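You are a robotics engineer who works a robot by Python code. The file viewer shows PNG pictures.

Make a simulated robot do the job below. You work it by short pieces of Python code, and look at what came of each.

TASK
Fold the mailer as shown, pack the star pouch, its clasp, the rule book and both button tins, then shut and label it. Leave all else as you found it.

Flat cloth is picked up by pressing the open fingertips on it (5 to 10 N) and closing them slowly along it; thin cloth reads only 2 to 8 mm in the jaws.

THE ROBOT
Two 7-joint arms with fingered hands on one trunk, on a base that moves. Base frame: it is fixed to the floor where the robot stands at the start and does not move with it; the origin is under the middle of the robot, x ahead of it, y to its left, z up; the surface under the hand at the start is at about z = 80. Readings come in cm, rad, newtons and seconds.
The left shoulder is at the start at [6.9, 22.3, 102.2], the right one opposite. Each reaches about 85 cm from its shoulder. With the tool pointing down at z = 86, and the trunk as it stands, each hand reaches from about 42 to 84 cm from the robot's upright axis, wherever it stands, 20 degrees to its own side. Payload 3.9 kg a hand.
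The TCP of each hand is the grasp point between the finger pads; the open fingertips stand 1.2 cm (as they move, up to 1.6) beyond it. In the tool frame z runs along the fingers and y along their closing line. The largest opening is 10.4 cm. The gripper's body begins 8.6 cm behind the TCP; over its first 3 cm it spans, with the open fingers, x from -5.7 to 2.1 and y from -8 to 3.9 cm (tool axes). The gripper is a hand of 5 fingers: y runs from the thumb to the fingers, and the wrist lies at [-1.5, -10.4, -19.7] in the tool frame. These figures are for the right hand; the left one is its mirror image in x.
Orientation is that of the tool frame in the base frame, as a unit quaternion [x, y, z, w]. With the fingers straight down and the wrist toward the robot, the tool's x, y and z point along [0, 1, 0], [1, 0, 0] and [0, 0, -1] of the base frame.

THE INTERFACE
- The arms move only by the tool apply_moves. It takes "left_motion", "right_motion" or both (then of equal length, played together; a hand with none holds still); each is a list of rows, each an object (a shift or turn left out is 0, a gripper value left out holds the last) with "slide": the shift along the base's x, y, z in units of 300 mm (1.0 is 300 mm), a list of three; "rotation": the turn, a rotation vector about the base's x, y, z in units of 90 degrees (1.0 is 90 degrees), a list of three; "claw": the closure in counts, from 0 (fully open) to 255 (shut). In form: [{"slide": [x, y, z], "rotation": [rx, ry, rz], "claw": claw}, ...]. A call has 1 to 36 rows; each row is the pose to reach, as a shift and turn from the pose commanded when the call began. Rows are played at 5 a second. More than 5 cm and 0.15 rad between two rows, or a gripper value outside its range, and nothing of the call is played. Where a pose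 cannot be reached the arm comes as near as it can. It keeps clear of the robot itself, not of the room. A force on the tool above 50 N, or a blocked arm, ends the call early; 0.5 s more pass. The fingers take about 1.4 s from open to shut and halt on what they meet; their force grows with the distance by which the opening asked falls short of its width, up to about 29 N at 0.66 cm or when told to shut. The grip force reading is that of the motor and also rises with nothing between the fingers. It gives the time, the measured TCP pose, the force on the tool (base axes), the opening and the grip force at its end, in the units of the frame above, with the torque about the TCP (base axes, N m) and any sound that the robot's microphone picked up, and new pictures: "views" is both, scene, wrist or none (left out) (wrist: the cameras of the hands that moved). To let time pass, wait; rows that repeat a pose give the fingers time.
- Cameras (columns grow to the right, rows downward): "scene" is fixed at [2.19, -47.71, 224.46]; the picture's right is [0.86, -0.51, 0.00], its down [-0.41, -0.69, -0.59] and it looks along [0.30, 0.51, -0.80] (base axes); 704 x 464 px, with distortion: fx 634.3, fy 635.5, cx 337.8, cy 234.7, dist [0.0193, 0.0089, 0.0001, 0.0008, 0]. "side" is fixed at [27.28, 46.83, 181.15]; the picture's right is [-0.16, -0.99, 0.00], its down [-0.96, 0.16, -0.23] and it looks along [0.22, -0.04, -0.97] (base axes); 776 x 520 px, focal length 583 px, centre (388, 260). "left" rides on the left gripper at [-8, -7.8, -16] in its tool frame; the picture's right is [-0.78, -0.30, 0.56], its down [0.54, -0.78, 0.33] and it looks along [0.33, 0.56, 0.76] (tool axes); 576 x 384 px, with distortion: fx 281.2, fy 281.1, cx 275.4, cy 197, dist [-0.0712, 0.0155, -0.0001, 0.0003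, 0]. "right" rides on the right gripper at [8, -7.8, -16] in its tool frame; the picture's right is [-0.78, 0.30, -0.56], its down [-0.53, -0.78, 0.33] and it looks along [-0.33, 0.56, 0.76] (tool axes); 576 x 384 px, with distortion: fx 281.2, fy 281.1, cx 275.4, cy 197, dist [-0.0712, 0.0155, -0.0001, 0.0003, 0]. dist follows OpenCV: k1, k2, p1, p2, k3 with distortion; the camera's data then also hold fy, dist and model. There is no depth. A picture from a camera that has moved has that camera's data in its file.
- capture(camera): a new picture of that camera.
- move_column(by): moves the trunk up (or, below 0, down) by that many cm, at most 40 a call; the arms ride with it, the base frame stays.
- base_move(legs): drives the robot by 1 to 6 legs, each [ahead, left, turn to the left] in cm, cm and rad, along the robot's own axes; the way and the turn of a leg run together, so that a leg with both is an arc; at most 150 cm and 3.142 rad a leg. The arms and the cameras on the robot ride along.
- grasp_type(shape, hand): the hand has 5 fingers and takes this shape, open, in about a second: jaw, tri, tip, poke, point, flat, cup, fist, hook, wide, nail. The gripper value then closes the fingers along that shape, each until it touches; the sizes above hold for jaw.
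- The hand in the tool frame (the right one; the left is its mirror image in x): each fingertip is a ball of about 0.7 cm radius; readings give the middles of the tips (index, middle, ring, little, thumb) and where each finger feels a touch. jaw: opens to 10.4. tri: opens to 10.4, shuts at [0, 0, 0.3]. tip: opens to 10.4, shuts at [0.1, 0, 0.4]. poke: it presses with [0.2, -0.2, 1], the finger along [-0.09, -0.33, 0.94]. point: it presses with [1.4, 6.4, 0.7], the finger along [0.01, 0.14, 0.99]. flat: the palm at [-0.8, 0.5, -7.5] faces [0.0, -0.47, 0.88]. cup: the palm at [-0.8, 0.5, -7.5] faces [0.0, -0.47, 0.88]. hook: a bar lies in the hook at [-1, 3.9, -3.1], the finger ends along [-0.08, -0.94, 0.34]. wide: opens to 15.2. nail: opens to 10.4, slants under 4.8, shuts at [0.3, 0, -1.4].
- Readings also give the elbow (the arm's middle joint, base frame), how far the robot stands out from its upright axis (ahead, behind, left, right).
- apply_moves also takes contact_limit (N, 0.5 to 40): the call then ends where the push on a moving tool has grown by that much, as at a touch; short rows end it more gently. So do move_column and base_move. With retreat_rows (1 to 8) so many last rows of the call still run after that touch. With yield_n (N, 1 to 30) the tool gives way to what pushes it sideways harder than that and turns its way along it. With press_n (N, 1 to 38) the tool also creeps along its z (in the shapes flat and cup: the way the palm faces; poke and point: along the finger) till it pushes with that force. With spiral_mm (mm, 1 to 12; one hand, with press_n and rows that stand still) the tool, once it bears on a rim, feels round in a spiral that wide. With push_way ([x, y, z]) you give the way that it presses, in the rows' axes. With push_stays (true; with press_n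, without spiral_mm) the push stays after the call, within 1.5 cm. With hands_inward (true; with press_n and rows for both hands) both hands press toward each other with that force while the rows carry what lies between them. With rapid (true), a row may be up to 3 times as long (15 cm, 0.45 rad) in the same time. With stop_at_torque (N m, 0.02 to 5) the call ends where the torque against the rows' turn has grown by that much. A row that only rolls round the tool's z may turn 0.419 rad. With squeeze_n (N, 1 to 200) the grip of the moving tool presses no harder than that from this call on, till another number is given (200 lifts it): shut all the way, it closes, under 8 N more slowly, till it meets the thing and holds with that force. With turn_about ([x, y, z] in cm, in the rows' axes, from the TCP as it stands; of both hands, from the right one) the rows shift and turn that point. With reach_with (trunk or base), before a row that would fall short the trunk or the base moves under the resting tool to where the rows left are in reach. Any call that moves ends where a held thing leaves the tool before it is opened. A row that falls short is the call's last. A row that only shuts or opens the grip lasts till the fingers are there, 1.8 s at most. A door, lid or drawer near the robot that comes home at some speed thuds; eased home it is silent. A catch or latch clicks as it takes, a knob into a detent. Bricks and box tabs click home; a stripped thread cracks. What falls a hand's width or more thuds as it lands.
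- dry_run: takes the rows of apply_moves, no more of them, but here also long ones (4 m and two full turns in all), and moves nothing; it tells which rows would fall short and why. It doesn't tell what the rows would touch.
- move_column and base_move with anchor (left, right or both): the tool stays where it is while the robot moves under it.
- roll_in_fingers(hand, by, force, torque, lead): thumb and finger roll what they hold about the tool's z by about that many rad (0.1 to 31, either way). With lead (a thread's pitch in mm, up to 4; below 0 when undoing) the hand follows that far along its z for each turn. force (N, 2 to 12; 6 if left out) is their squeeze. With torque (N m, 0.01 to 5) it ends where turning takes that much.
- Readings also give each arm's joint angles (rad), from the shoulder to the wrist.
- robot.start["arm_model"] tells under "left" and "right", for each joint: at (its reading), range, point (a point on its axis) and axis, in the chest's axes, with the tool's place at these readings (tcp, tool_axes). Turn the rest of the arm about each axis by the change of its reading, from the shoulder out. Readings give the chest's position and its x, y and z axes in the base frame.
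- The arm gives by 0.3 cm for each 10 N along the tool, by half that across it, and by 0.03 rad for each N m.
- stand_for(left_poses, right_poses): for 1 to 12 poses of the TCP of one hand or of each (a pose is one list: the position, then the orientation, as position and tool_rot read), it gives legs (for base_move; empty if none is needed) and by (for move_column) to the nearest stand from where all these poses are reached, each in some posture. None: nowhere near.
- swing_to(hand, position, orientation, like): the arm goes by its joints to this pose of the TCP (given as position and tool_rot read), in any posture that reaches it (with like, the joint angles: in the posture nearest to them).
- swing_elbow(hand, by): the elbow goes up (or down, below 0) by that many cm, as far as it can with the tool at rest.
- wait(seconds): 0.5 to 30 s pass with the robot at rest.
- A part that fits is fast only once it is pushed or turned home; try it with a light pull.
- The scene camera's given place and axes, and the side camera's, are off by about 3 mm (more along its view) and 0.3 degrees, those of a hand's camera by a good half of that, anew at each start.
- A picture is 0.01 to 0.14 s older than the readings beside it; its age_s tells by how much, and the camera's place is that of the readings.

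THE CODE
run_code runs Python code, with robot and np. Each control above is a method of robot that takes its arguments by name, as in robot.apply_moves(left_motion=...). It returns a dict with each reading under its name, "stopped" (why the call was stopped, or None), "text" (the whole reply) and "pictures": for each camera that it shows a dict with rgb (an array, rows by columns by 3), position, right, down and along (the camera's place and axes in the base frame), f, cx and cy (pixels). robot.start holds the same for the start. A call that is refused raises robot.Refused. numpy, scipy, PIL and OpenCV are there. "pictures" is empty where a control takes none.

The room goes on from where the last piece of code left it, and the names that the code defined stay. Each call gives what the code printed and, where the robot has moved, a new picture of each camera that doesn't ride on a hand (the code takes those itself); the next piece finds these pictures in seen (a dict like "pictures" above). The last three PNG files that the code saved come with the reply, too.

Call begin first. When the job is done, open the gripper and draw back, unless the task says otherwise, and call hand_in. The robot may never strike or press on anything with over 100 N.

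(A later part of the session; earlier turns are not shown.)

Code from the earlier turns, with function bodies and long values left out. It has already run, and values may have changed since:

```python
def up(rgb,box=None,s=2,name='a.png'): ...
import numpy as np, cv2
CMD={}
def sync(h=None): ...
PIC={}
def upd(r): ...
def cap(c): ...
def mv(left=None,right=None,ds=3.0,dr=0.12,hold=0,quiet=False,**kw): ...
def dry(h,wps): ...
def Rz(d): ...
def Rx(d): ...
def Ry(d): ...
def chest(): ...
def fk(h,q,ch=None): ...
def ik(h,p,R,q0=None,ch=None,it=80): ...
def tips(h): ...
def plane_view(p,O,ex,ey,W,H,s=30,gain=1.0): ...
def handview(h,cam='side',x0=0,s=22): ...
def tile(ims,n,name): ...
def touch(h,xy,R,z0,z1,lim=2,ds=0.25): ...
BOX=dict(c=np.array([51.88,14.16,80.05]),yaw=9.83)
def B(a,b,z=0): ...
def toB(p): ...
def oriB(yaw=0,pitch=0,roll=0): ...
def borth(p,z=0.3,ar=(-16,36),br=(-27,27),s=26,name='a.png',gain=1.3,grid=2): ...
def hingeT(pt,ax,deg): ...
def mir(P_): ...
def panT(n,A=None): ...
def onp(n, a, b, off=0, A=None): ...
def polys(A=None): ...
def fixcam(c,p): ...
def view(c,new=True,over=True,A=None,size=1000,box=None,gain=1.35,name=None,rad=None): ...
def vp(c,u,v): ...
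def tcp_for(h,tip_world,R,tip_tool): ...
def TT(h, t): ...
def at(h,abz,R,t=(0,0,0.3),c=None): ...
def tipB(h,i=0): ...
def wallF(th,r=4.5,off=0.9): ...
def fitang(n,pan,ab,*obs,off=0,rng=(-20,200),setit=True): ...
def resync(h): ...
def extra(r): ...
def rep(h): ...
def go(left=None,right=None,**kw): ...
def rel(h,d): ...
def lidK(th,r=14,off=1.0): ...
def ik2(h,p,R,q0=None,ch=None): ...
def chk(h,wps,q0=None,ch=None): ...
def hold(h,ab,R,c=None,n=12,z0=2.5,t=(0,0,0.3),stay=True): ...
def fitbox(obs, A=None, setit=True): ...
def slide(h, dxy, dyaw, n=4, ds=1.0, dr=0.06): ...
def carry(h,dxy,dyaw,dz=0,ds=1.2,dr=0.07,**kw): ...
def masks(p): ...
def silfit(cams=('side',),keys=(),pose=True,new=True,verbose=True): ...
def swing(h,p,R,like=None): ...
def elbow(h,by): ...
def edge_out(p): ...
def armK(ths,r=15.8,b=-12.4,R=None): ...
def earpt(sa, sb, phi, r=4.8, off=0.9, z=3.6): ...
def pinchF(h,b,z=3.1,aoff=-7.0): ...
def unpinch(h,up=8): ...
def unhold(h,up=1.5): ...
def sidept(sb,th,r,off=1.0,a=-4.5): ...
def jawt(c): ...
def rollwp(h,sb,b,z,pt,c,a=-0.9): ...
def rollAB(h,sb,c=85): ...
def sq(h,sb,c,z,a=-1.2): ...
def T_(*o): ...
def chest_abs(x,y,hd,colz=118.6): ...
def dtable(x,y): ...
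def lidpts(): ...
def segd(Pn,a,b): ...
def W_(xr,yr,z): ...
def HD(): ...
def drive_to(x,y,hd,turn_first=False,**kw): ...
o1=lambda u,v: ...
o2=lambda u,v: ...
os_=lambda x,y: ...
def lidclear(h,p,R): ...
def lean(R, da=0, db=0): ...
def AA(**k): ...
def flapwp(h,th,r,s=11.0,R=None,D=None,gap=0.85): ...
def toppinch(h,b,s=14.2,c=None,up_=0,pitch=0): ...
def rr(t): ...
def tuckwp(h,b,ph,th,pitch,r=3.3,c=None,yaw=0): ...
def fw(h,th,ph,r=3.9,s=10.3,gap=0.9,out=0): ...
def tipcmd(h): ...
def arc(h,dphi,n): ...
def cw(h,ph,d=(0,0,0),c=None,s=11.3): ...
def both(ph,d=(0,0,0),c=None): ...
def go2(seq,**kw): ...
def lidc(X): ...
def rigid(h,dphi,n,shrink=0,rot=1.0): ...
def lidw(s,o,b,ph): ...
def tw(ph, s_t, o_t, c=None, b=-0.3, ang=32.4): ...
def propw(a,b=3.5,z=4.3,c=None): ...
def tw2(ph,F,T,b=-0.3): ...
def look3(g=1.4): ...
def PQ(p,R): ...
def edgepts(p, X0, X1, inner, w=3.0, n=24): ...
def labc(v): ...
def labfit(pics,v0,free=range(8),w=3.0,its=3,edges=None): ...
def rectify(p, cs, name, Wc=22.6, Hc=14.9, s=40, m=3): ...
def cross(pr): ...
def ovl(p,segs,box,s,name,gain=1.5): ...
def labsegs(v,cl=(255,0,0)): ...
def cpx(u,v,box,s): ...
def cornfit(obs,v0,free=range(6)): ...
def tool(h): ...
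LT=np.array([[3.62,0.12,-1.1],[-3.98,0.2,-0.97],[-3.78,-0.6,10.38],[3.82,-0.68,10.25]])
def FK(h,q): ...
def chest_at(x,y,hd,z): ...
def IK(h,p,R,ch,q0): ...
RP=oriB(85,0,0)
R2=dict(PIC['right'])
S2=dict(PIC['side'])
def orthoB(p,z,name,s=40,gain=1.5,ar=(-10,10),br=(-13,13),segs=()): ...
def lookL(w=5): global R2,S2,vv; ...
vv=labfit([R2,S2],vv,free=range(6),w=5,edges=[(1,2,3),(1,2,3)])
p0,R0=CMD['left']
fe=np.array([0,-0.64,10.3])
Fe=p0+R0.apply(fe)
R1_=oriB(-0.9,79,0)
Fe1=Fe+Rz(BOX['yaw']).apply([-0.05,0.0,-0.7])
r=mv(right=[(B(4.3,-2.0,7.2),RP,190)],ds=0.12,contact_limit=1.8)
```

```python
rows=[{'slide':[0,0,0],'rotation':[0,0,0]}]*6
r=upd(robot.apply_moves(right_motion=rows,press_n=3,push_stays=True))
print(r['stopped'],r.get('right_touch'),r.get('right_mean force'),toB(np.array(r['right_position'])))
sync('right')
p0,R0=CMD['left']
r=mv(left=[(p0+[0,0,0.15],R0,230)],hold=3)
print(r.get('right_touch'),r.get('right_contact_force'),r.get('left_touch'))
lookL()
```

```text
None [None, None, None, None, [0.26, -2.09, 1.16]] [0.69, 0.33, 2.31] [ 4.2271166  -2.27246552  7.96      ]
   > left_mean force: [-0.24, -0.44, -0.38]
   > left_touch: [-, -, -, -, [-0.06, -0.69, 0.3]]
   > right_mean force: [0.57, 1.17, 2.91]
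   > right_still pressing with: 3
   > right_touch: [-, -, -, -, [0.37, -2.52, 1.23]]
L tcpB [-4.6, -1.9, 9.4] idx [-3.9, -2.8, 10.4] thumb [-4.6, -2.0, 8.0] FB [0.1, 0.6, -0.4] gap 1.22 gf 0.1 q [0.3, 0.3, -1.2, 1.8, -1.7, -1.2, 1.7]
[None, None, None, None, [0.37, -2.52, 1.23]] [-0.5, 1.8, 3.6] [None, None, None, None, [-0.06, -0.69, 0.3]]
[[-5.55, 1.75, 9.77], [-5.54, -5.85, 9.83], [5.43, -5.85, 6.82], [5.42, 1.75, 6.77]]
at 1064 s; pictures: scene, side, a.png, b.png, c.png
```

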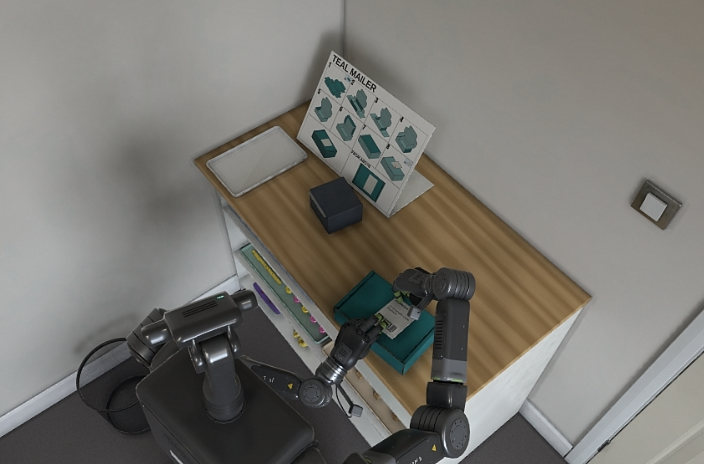

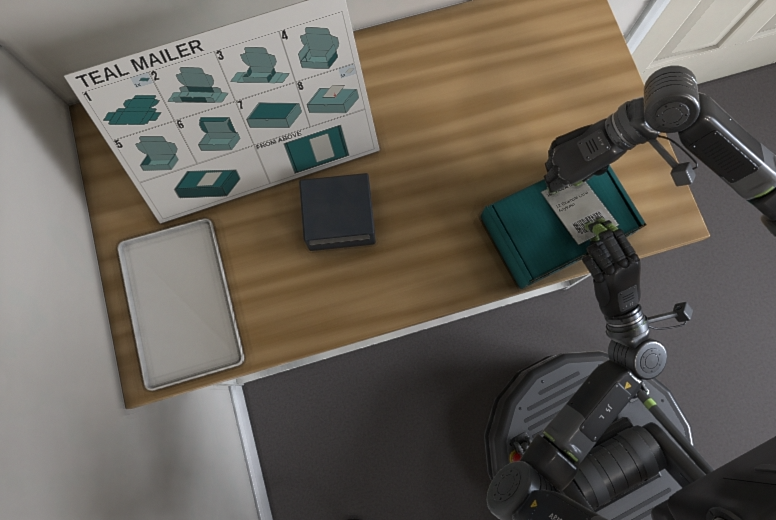

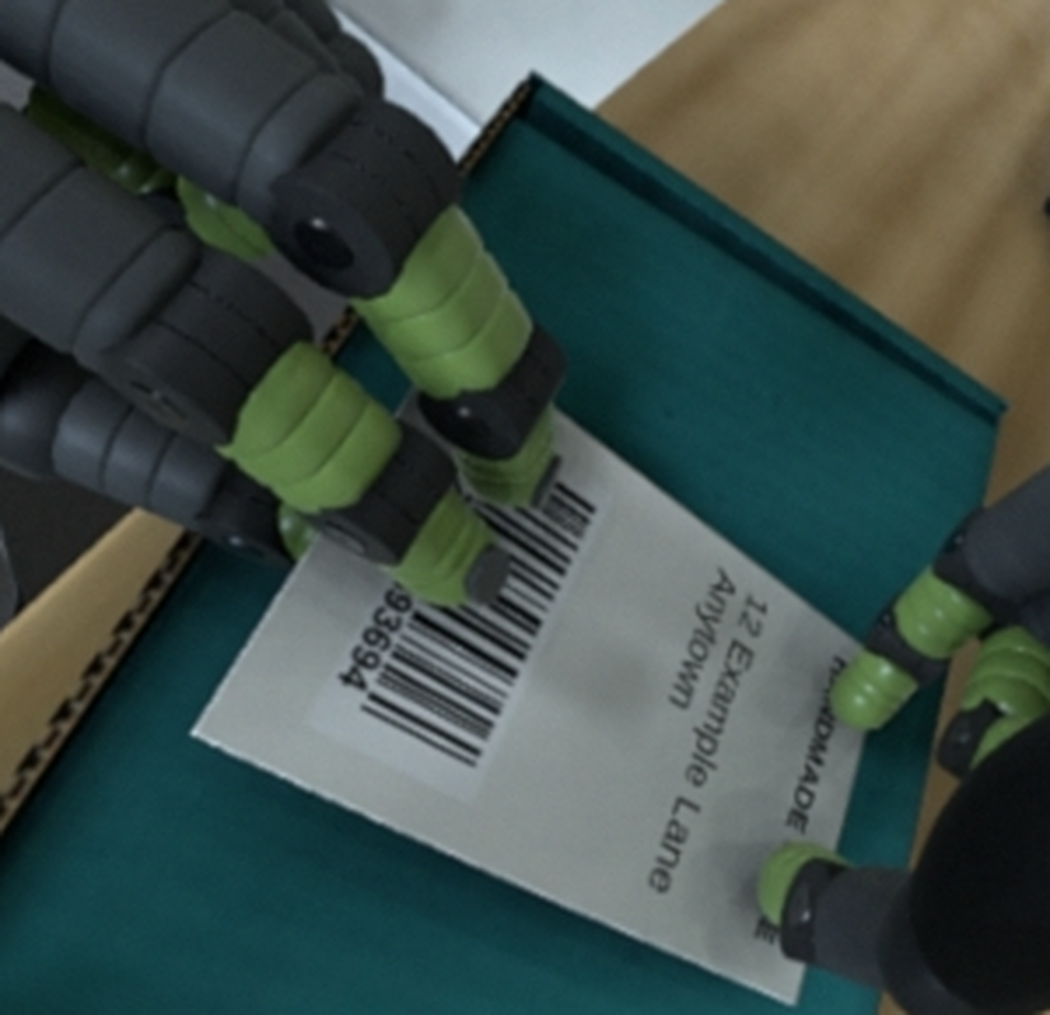

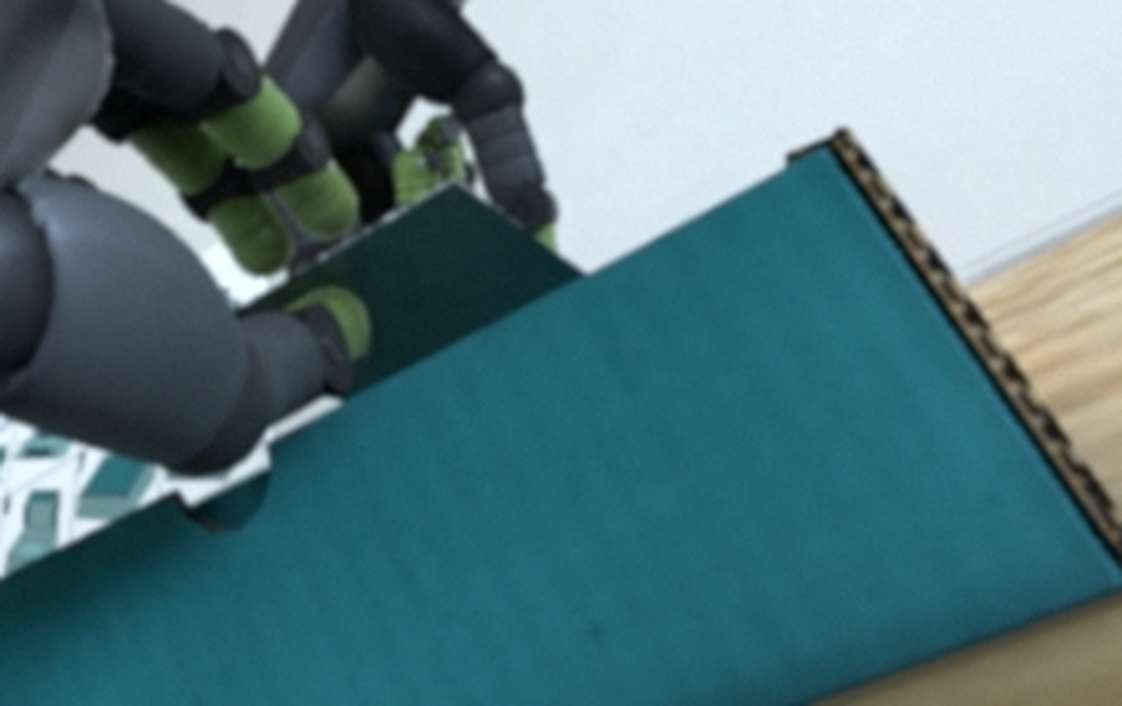

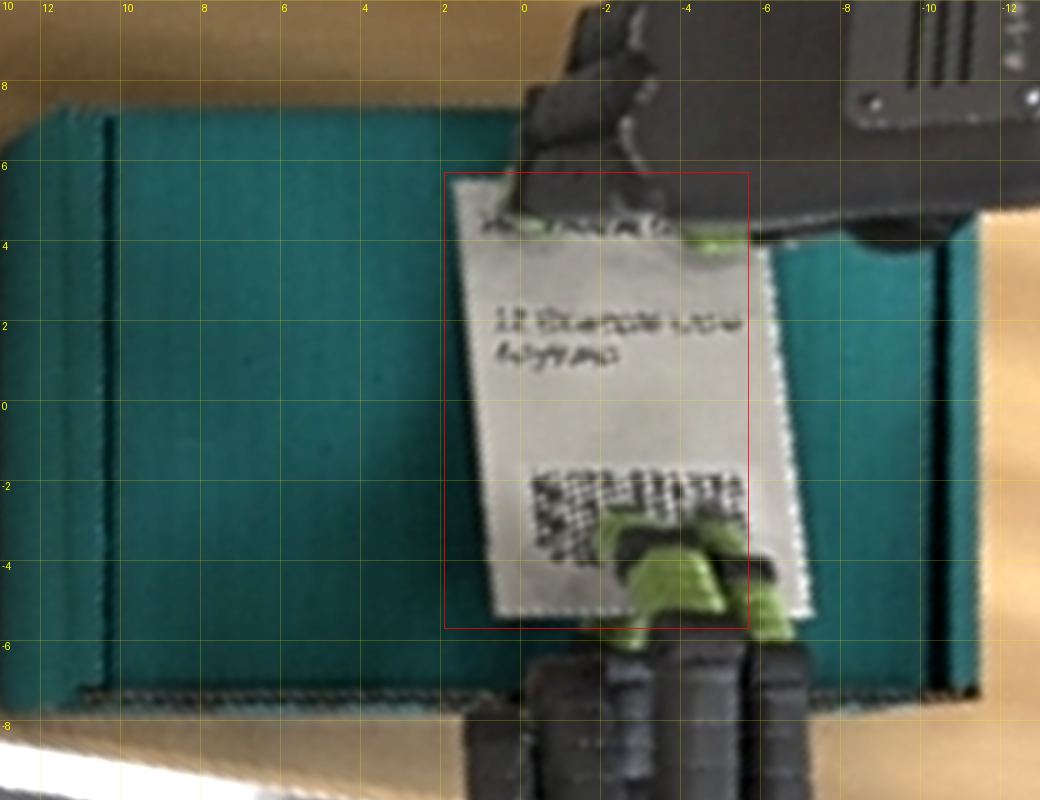

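```python
r=mv(left=[rel('left',(-1.0,0,0.05)),rel('left',(-3.0,0,0.05))],ds=0.2,hold=3)
print(r['stopped'],r.get('heard'),r.get('right_touch'),r.get('right_contact_force'),r.get('left_touch'),toB(np.array(r['right_position'])))
lookL()
```

```text
> left_mean force: [0.23, -0.32, -0.01]
   > right_mean force: [-0.39, -0.15, 0.75]
   > right_still pressing with: 3
   > right_touch: [[0.3, 2.06, 1.18], -, -, -, [0.39, -2.46, 1.23]]
L tcpB [-7.5, -1.9, 9.6] idx [-6.9, -2.8, 10.6] thumb [-7.4, -1.9, 8.2] FB [0.4, 1.4, 0.1] gap 1.09 gf 0.1 q [0.3, 0.3, -1.2, 1.9, -1.7, -1.2, 1.6]
None None [[0.3, 2.06, 1.18], None, None, None, [0.39, -2.46, 1.23]] [-0.4, -0.6, 2.4] None [ 4.26237351 -2.05324656  7.63      ]
[[-8.47, 1.75, 9.91], [-8.46, -5.85, 9.95], [2.52, -5.83, 6.96], [2.51, 1.77, 6.91]]
at 1068 s; pictures: scene, side, a.png, b.png, c.png
```

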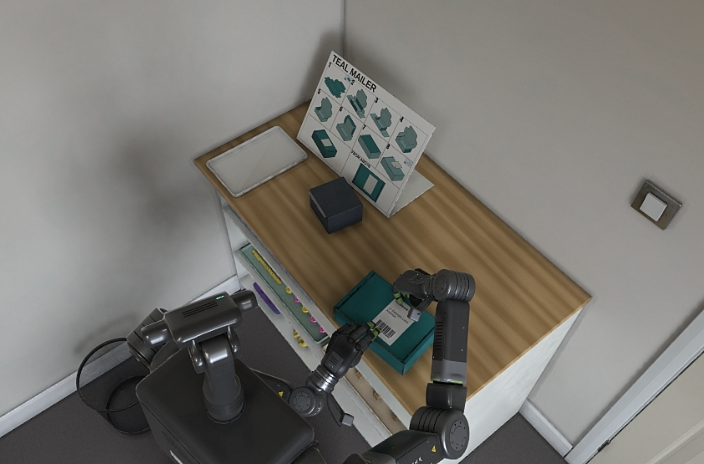

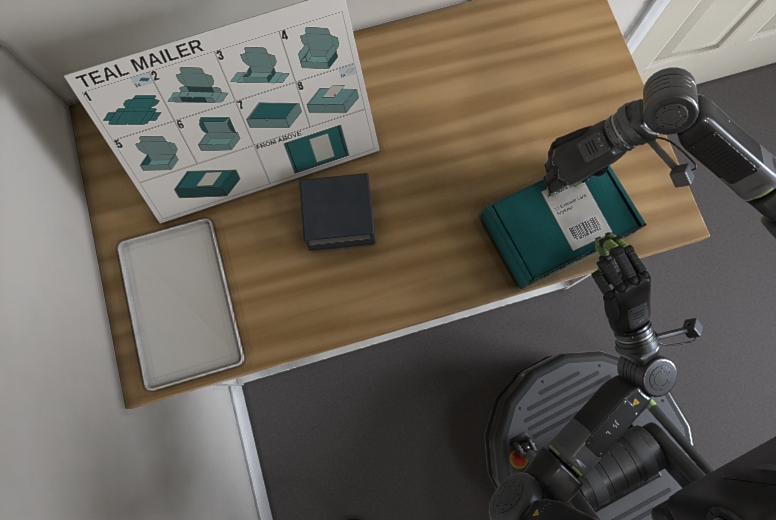

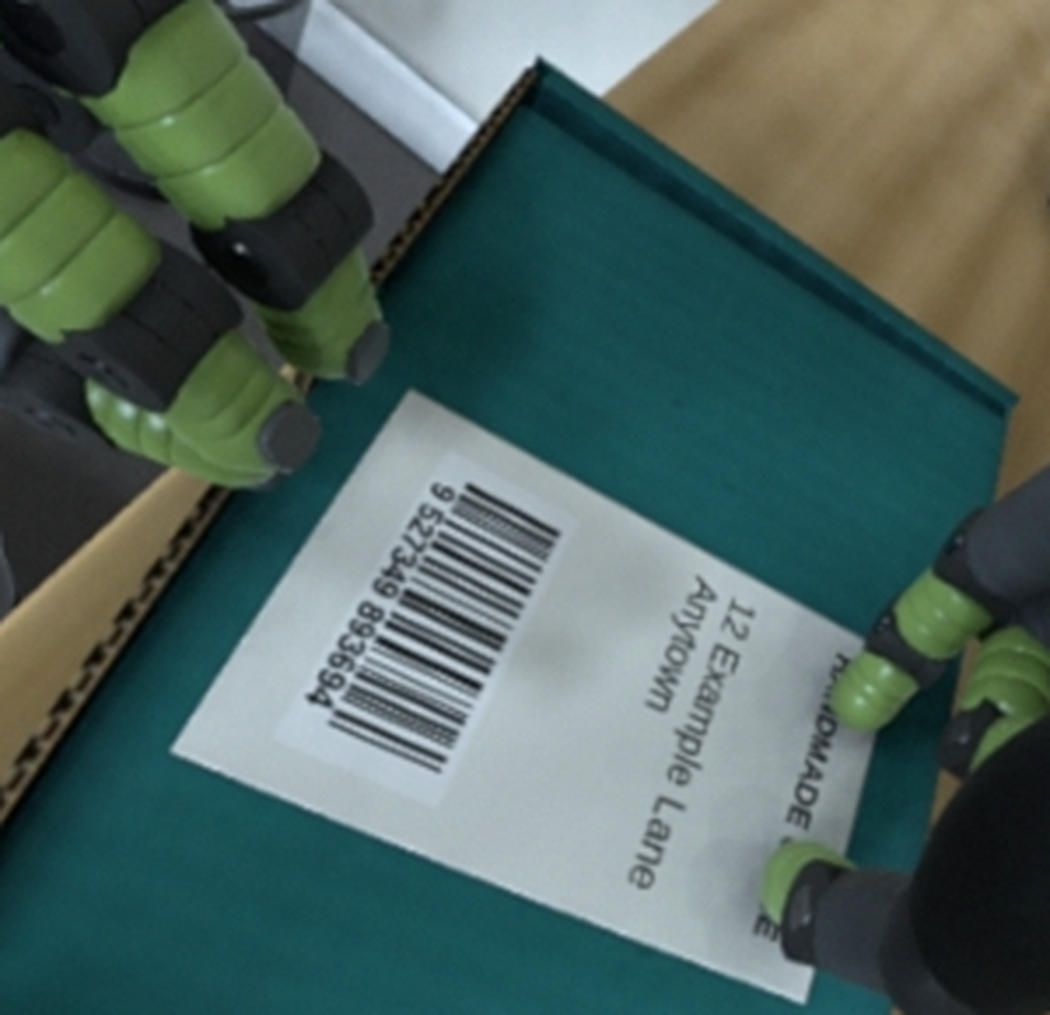

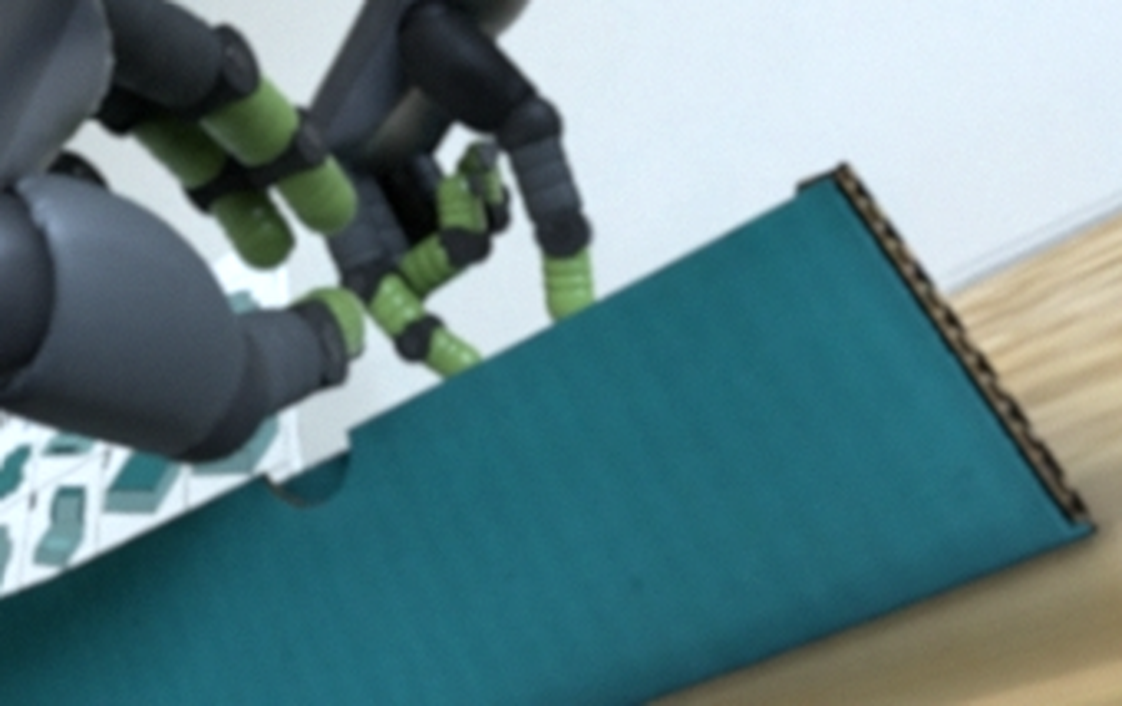

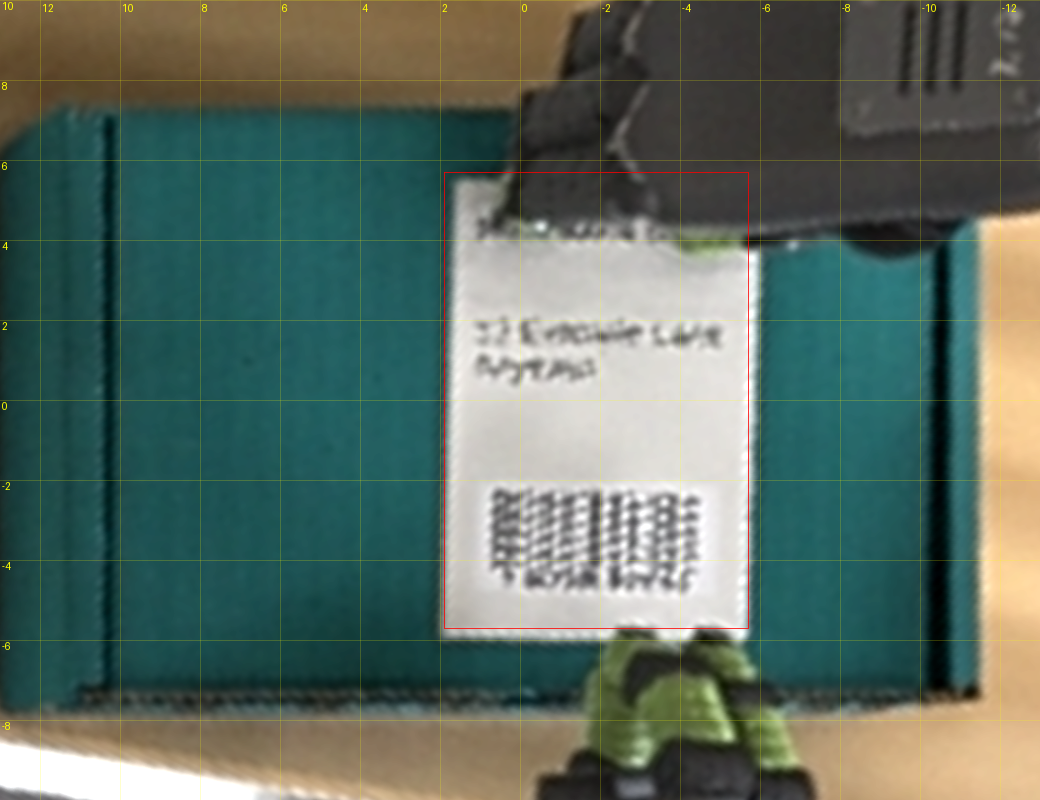

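```python
r=mv(left=[rel('left',(-3,3,3)),rel('left',(-3,16,9))],ds=2.5)
def pressat(a,b,c,n=8,hold=7):
    sync('right'); p0,R0=CMD['right']; pb=toB(p0)
    zs=6.55+(a-4.3)*0.036+1.1
    mv(right=[(B(pb[0],pb[1],9.0),RP),(B(a,b,9.0),RP,c)],ds=1.2,hold=1,quiet=True)
    mv(right=[(B(a,b,zs-0.5),RP,c)],ds=0.25,contact_limit=2,quiet=True)
    r=upd(robot.apply_moves(right_motion=[{'slide':[0,0,0],'rotation':[0,0,0]}]*hold,press_n=n))
    print(a,b,r['stopped'],r.get('heard'),'F',r.get('right_mean force'),r['right_contact_force'],'tcp',np.round(toB(np.array(r['right_position'])),2),[t is not None for t in (r.get('right_touch') or [])])
r=upd(robot.apply_moves(right_motion=[{'slide':[0,0,0],'rotation':[0,0,0]}]*8,press_n=8))
print(r['stopped'],r.get('heard'),r['right_contact_force'])
pressat(1.5,-2.0,190); pressat(-0.2,-2.0,235)
cap('right'); up(np.clip(PIC['right']['rgb']*1.4,0,255).astype(np.uint8),None,2,'a.png')
```

```text
> right_still pressing with: 3
   > right_touch: [[0.29, 2.17, 1.24], -, -, -, -]
L tcpB [-10.7, 14.3, 18.4] idx [-10.1, 13.4, 19.4] thumb [-10.6, 14.4, 17.1] FB [0.8, -0.8, -0.2] gap 1.09 gf 0.1 q [0.2, 0.8, -1.0, 2.4, -1.5, -1.2, 1.6]
None None [1.3, -0.9, 6.8]
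   > right_touch: [[0.28, 2.23, 1.29], -, -, -, -]
   > stopped in row 6 (right hand): the force on the tool changed by as much as was asked; the commanded pose now lies on the row's line, as far along as the tool got
1.5 -2.0 None None F [-1.33, -0.15, 7.19] [0.0, -0.7, 7.4] tcp [ 1.68 -1.83  7.32] [True, False, False, False, True]
   > right_touch: [[0.47, 1.34, 1.3], -, -, -, -]
   > stopped in row 8 (right hand): the force on the tool changed by as much as was asked; the commanded pose now lies on the row's line, as far along as the tool got
-0.2 -2.0 None None F [0.31, -0.04, 6.09] [-0.2, -0.2, 7.2] tcp [-0.41 -1.98  7.24] []
at 1083 s; pictures: scene, side, a.png
```

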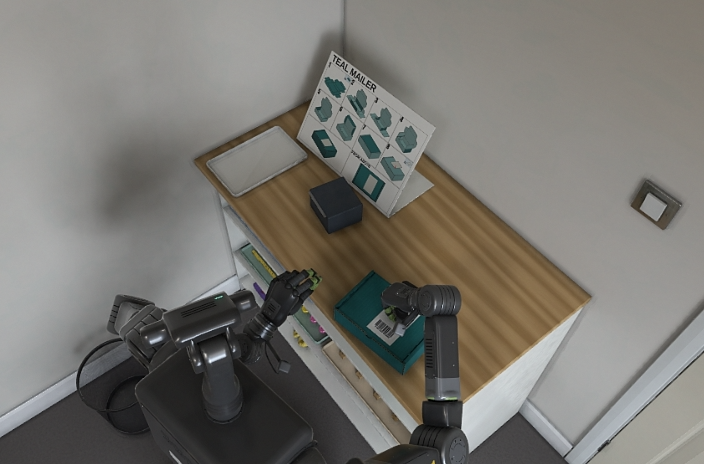

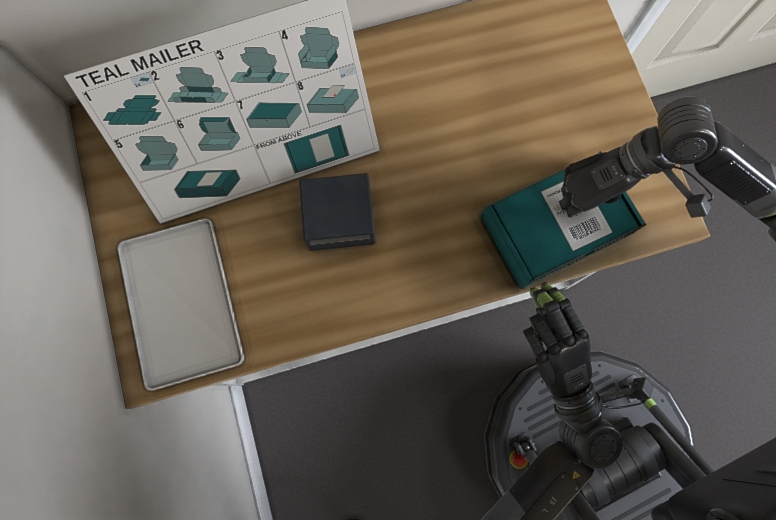

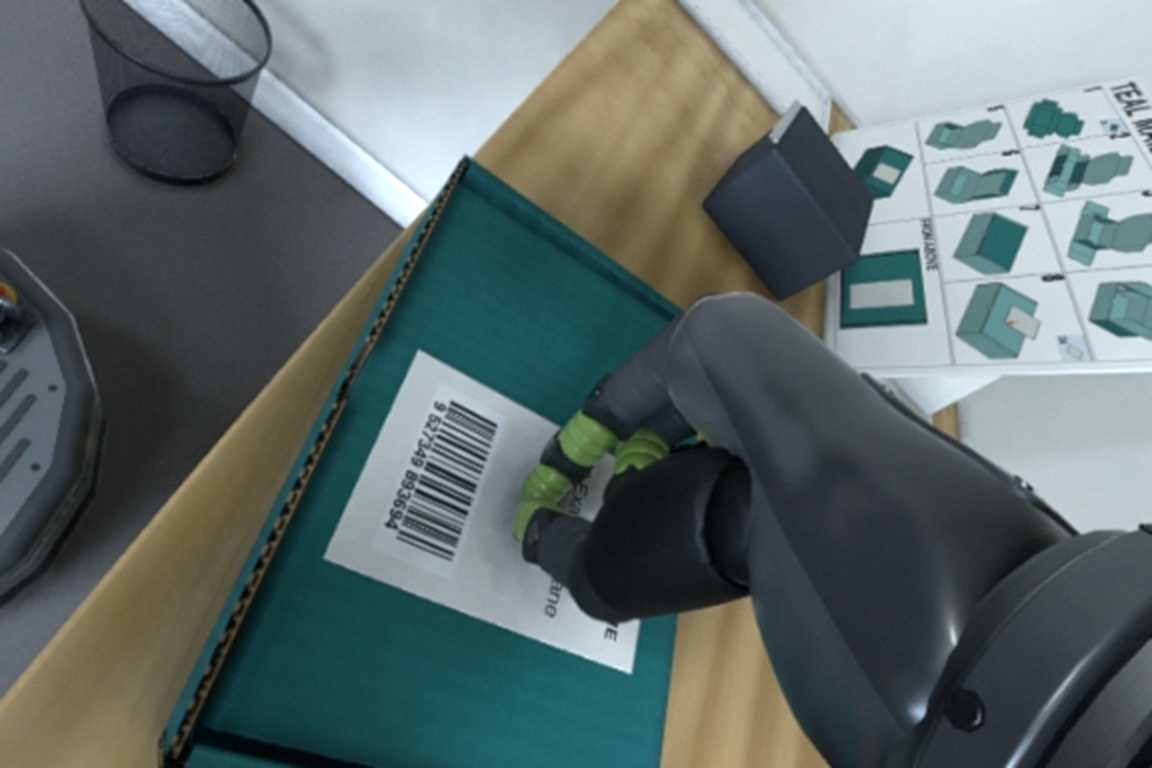

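```python
pressat(-0.2,-2.0,155,9); pressat(-2.3,-2.0,195,9); pressat(-4.7,-2.0,155,9); pressat(-4.5,-2.0,235,9)
pressat(4.4,-2.0,155,9); pressat(4.2,-2.0,235,9)
sync('right'); mv(right=[(B(4.3,-2,10),RP,190),(B(6,-9,16),RP,190)],ds=2)
cap('right'); R3=dict(PIC['right']); up(np.clip(R3['rgb']*1.4,0,255).astype(np.uint8),None,2,'a.png')
zl=lambda A_: 6.42+(A_-4.3)*0.036
cap('side'); orthoB(PIC['side'],zl,'b.png'); orthoB(R3,zl,'c.png')
```

```text
> right_touch: [[0.32, 2.99, 1.23], -, -, -, -]
   > stopped in row 7 (right hand): the force on the tool changed by as much as was asked; the commanded pose now lies on the row's line, as far along as the tool got
-0.2 -2.0 None None F [-0.42, -0.08, 7.79] [-0.4, -1.0, 8.7] tcp [-0.16 -2.07  7.37] [True, False, False, False, True]
   > right_touch: [[0.29, 2.14, 1.18], -, -, -, -]
   > stopped in row 7 (right hand): the force on the tool changed by as much as was asked; the commanded pose now lies on the row's line, as far along as the tool got
-2.3 -2.0 None None F [0.68, -0.45, 8.0] [1.6, -1.1, 8.8] tcp [-2.29 -2.02  7.32] [True, False, False, False, False]
   > right_touch: [[0.32, 2.96, 1.2], -, -, -, -]
   > stopped in row 7 (right hand): the force on the tool changed by as much as was asked; the commanded pose now lies on the row's line, as far along as the tool got
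-4.7 -2.0 None None F [0.62, -0.31, 7.75] [0.4, -1.4, 9.5] tcp [-4.74 -1.94  7.24] [True, False, False, False, True]
   > right_touch: [[0.38, 1.33, 1.3], -, -, -, -]
   > stopped in row 7 (right hand): the force on the tool changed by as much as was asked; the commanded pose now lies on the row's line, as far along as the tool got
-4.5 -2.0 None None F [-0.67, 0.21, 6.9] [-0.9, 0.5, 8.4] tcp [-4.42 -2.09  7.04] [True, False, False, False, True]
   > right_touch: [[0.33, 2.84, 1.23], -, -, -, -]
   > stopped in row 7 (right hand): the force on the tool changed by as much as was asked; the commanded pose now lies on the row's line, as far along as the tool got
4.4 -2.0 None None F [0.23, -0.47, 7.98] [0.9, -0.9, 9.7] tcp [ 4.52 -1.92  7.52] [True, False, False, False, False]
   > right_touch: [[0.35, 1.25, 1.2], -, -, -, -]
   > stopped in row 6 (right hand): the force on the tool changed by as much as was asked; the commanded pose now lies on the row's line, as far along as the tool got
4.2 -2.0 None None F [0.38, -0.51, 7.77] [1.4, -1.3, 10.4] tcp [ 4.07 -1.94  7.46] [True, False, False, False, True]
R tcpB [6.1, -9.1, 15.7] idx [6.3, -7.1, 15.3] thumb [6.0, -11.1, 15.4] FB [0.2, -0.2, 0.1] gap 2.84 gf 0.0 q [1.2, 0.3, -0.6, 1.2, 1.3, -1.7, -0.8]
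at 1116 s; pictures: scene, side, a.png, b.png, c.png
```

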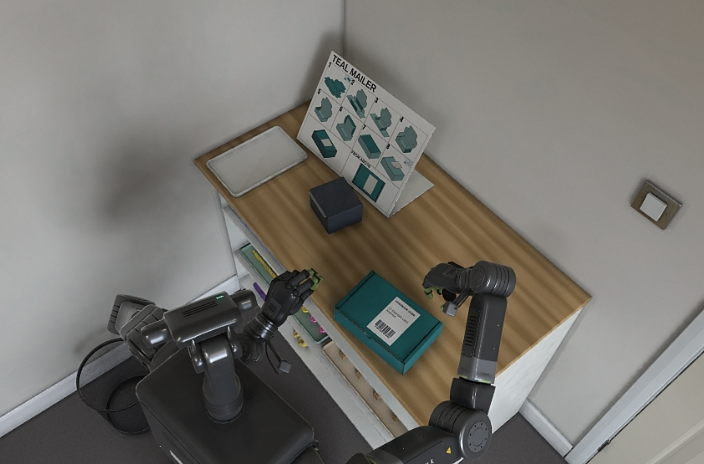

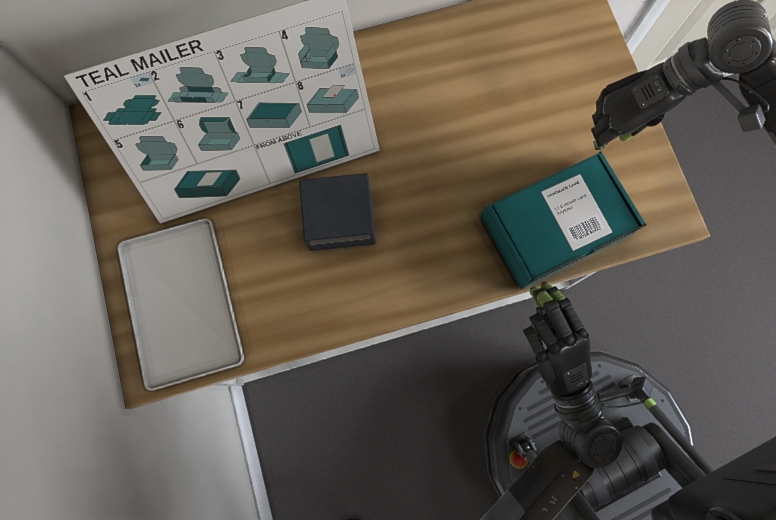

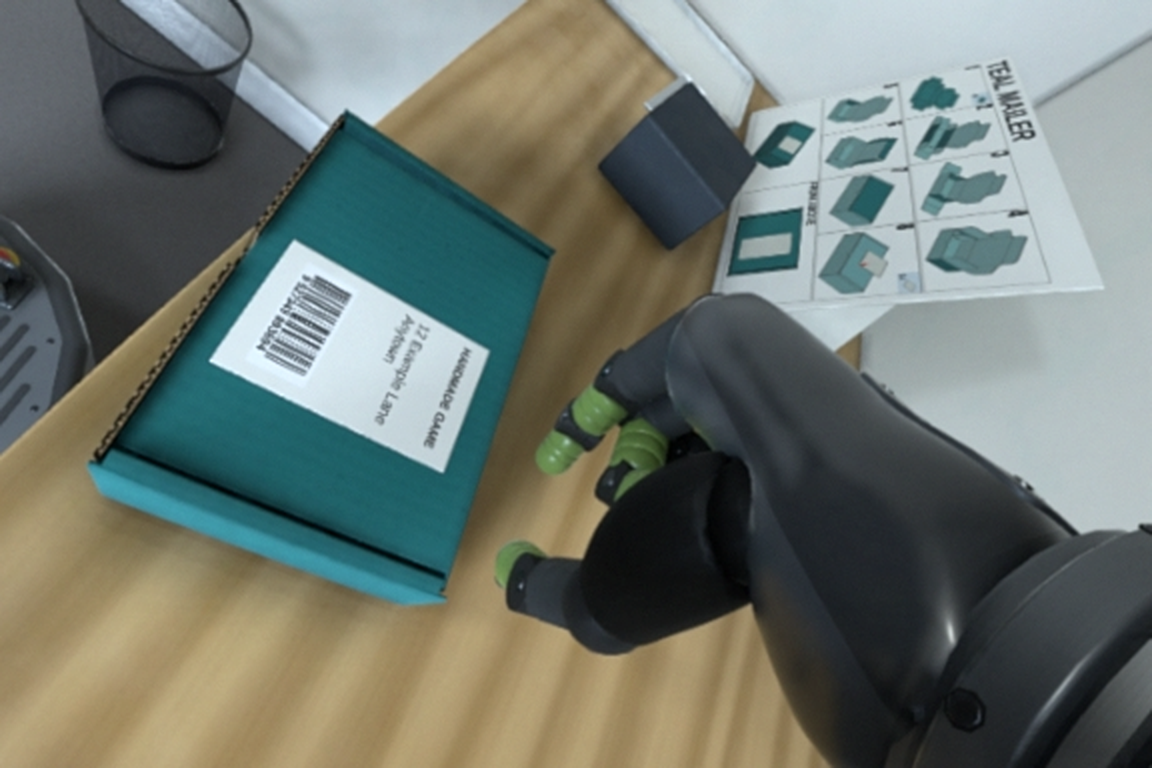

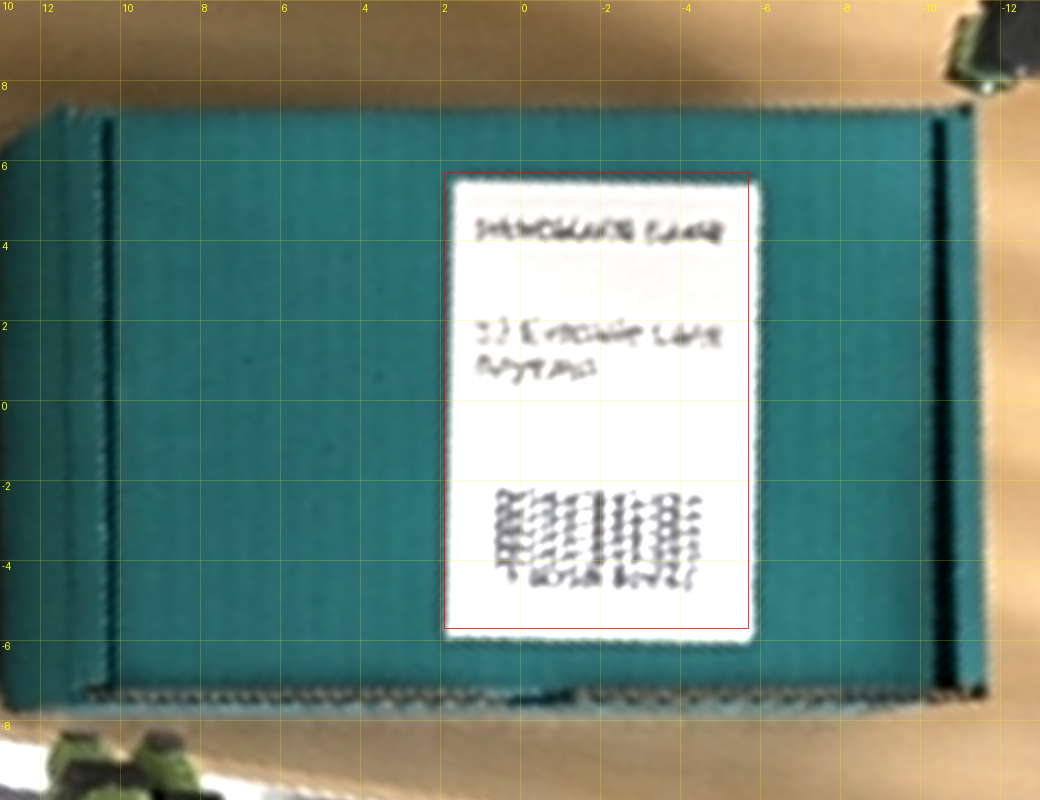

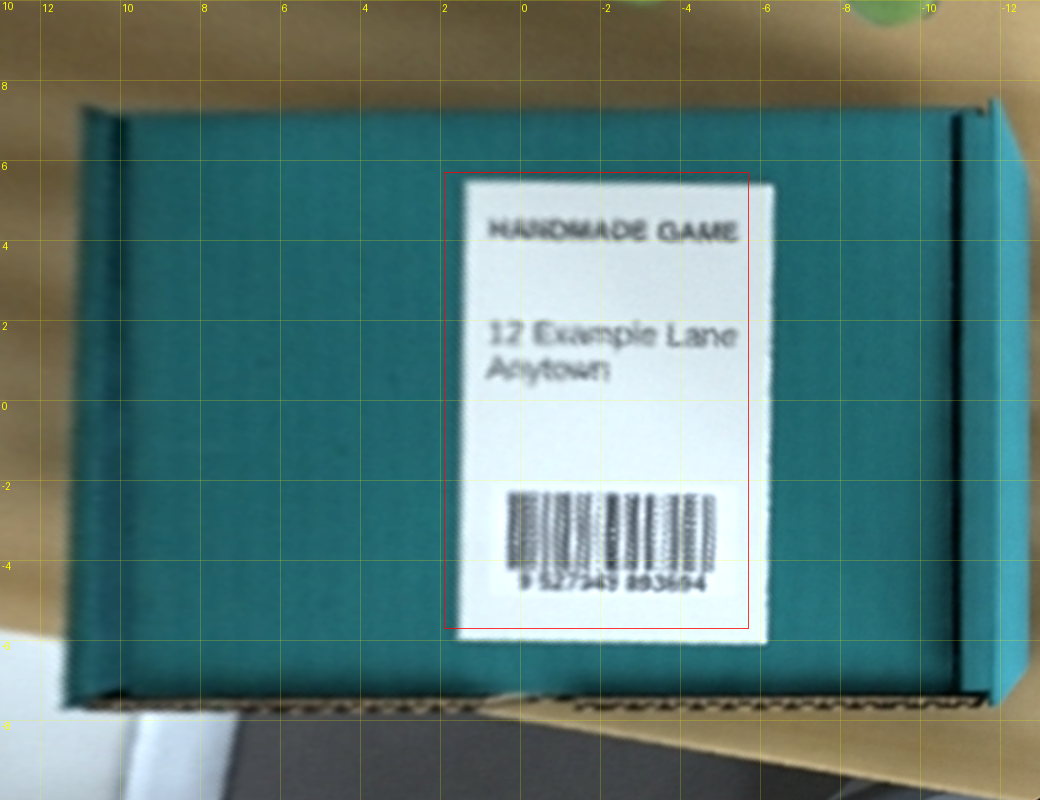

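```python
sync()
RS=oriB(0,55,0)
wpL=[(B(-11,6,12),oriB(0,62,0),255),(B(-11,-2,5.0),RS,255),(B(-8.8,-2,4.0),RS,255)]
dry('left',wpL)
r=mv(left=wpL[:2],ds=2.5)
r=mv(left=wpL[2:],ds=0.4,contact_limit=2)
sync('right')
mv(right=[(B(4.4,-2,10),RP,190),(B(4.4,-2,8.6),RP,190)],ds=2,quiet=True)
mv(right=[(B(4.4,-2,7.2),RP,190)],ds=0.25,contact_limit=2,quiet=True)
def wipe(d,n,F,pre=4):
    dv=Rz(BOX['yaw']).apply([d,0,0])/30
    rows=[{'slide':[0,0,0],'rotation':[0,0,0]}]*pre+[{'slide':[float(x) for x in dv*t],'rotation':[0,0,0]} for t in np.linspace(0,1,n+1)[1:]]
    r=upd(robot.apply_moves(right_motion=rows,press_n=F))
    iv=Rz(BOX['yaw']).inv()
    print(r['stopped'],r.get('heard'),'R',np.round(iv.apply(r['right_contact_force']),1),'L',np.round(iv.apply(r['left_contact_force']),1),np.round(toB(np.array(r['right_position'])),2))
    sync('right'); return r
wipe(-0.8,6,3)
cap('side'); orthoB(PIC['side'],zl,'b.png'); cap('right'); orthoB(PIC['right'],zl,'c.png')
```

```text
every row is in reach
left fingertips at the last pose, as now bent (base frame): [[45.3, 7.2, 84.8], [44.9, 8.9, 84.9], [38.7, 8.7, 86.8], [37.8, 9.6, 87.1], [43.7, 7.6, 82.9]]
L tcpB [-11.1, -2.1, 5.0] idx [-10.7, -3.0, 5.1] thumb [-11.2, -2.1, 4.6] FB [-0.5, 0.4, 0.1] gap 0.0 gf 6.7 q [0.2, 0.2, -1.2, 2.1, -1.3, -1.2, 1.3]
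   > left_touch: [-, [0.78, 2.2, 0.01], -, -, -]
L tcpB [-8.9, -2.1, 4.0] idx [-8.4, -3.0, 4.2] thumb [-8.9, -2.2, 3.6] FB [-0.0, 0.3, 0.1] gap 0.0 gf 6.9 q [0.2, 0.2, -1.1, 2.0, -1.3, -1.2, 1.3]
   > right_touch: [[0.31, 2.22, 1.23], -, -, -, -]
   > stopped in row 6 (right hand): the force on the tool changed by as much as was asked; the commanded pose now lies on the row's line, as far along as the tool got
None None R [ 0.5 -0.3  2. ] L [-0.9 -0.1 -0.8] [ 3.72 -1.96  7.47]
at 1126 s; pictures: scene, side, b.png, c.png
```

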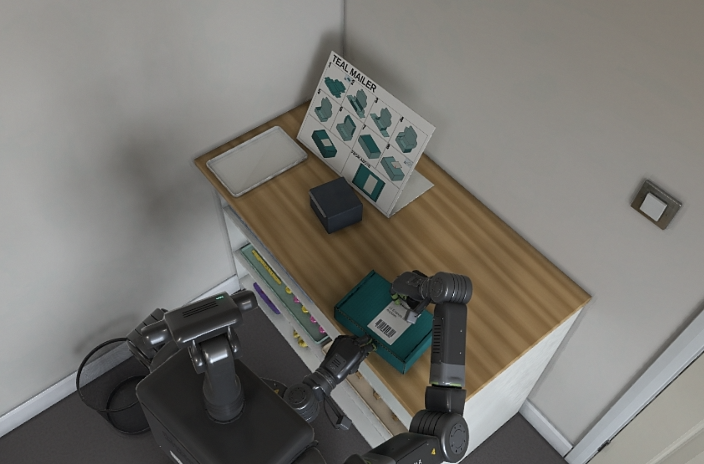

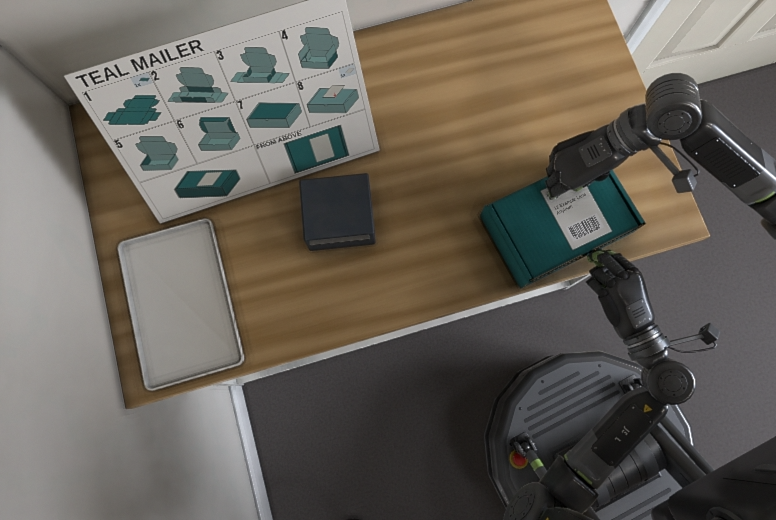

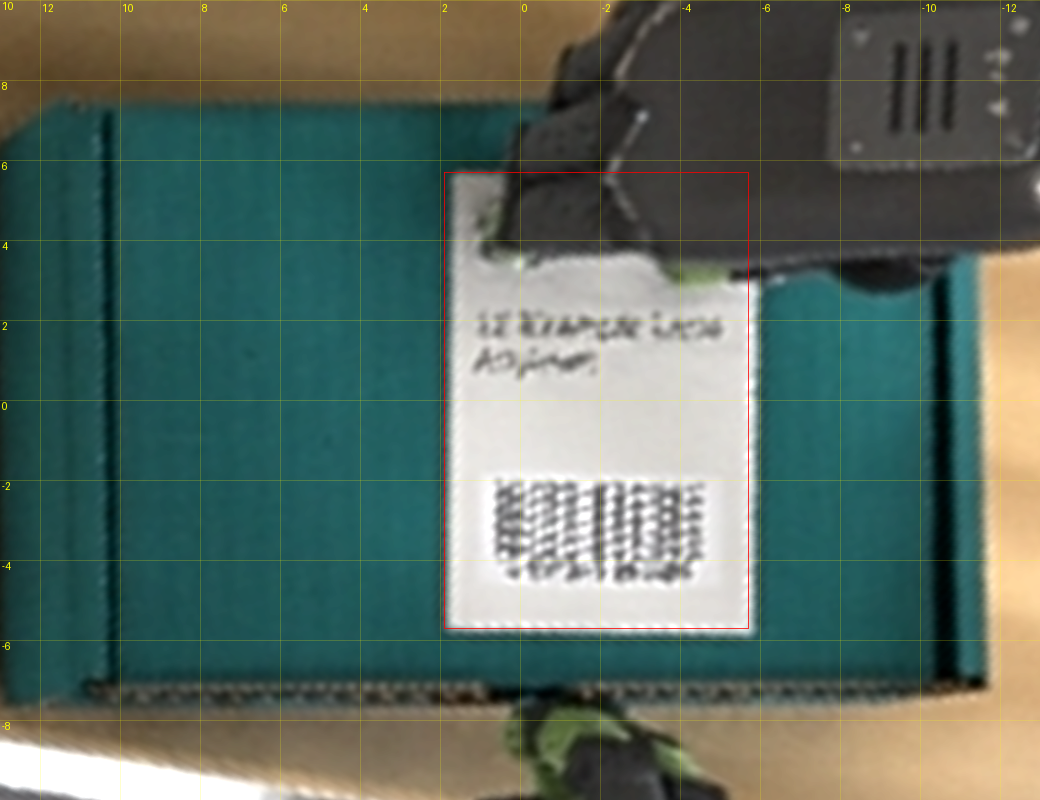

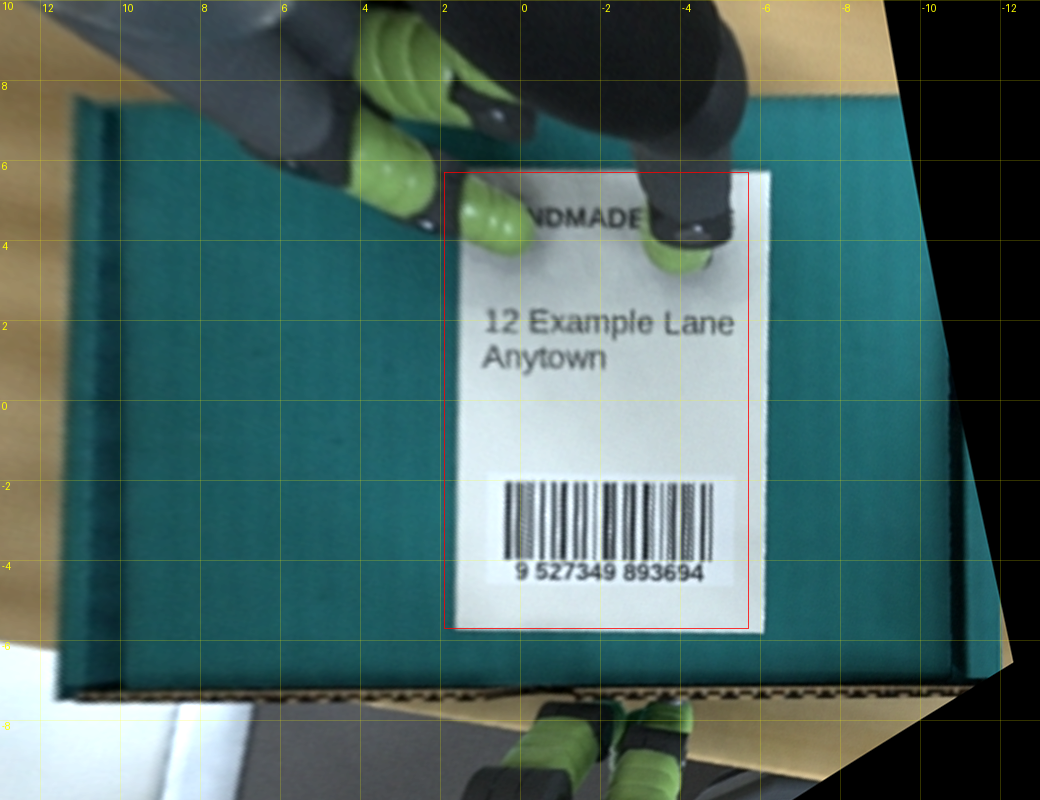

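```python
wipe(-8.2,18,5)
cap('side'); orthoB(PIC['side'],zl,'a.png')
for c in (235,158):
    pb=toB(CMD['right'][0])
    mv(right=[(B(pb[0],pb[1],9.2),RP),(B(4.7,-2,9.2),RP,c),(B(4.7,-2,8.4),RP,c)],ds=1.5,quiet=True)
    mv(right=[(B(4.7,-2,7.2),RP,c)],ds=0.25,contact_limit=2,quiet=True)
    wipe(-9.2,20,5)
pb=toB(CMD['right'][0])
mv(right=[(B(pb[0],pb[1],10),RP),(B(6,-14,17),RP,190)],ds=2)
cap('side'); orthoB(PIC['side'],zl,'b.png'); cap('right'); orthoB(PIC['right'],zl,'c.png')
```

```text
None None R [ 1.5 -0.3  4.1] L [-0.6 -0.9  1. ] [-4.66 -1.88  7.2 ]
   > left_touch: [-, [0.74, 2.25, 0.09], -, -, -]
   > right_touch: [[0.4, 1.38, 1.28], -, -, -, -]
   > stopped in row 4 (right hand): the force on the tool changed by as much as was asked; the commanded pose now lies on the row's line, as far along as the tool got
None None R [0.7 0.2 4.1] L [-0.5  0.8  1.3] [-4.39 -1.97  7.26]
   > left_touch: [-, [0.82, 2.25, 0.09], -, -, -]
   > right_touch: [[0.27, 2.95, 1.21], -, -, -, -]
   > stopped in row 5 (right hand): the force on the tool changed by as much as was asked; the commanded pose now lies on the row's line, as far along as the tool got
None None R [ 1.1 -0.4  5.2] L [-0.   0.3  0.3] [-4.62 -1.89  7.11]
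   > left_touch: [-, [0.82, 2.23, 0.16], -, -, -]
R tcpB [6.1, -13.9, 16.9] idx [6.3, -11.9, 16.5] thumb [5.8, -16.1, 16.7] FB [0.2, 1.2, -1.3] gap 2.64 gf 0.0 q [1.2, 0.4, -0.6, 1.2, 1.4, -1.8, -0.8]
at 1152 s; pictures: scene, side, a.png, b.png, c.png
```

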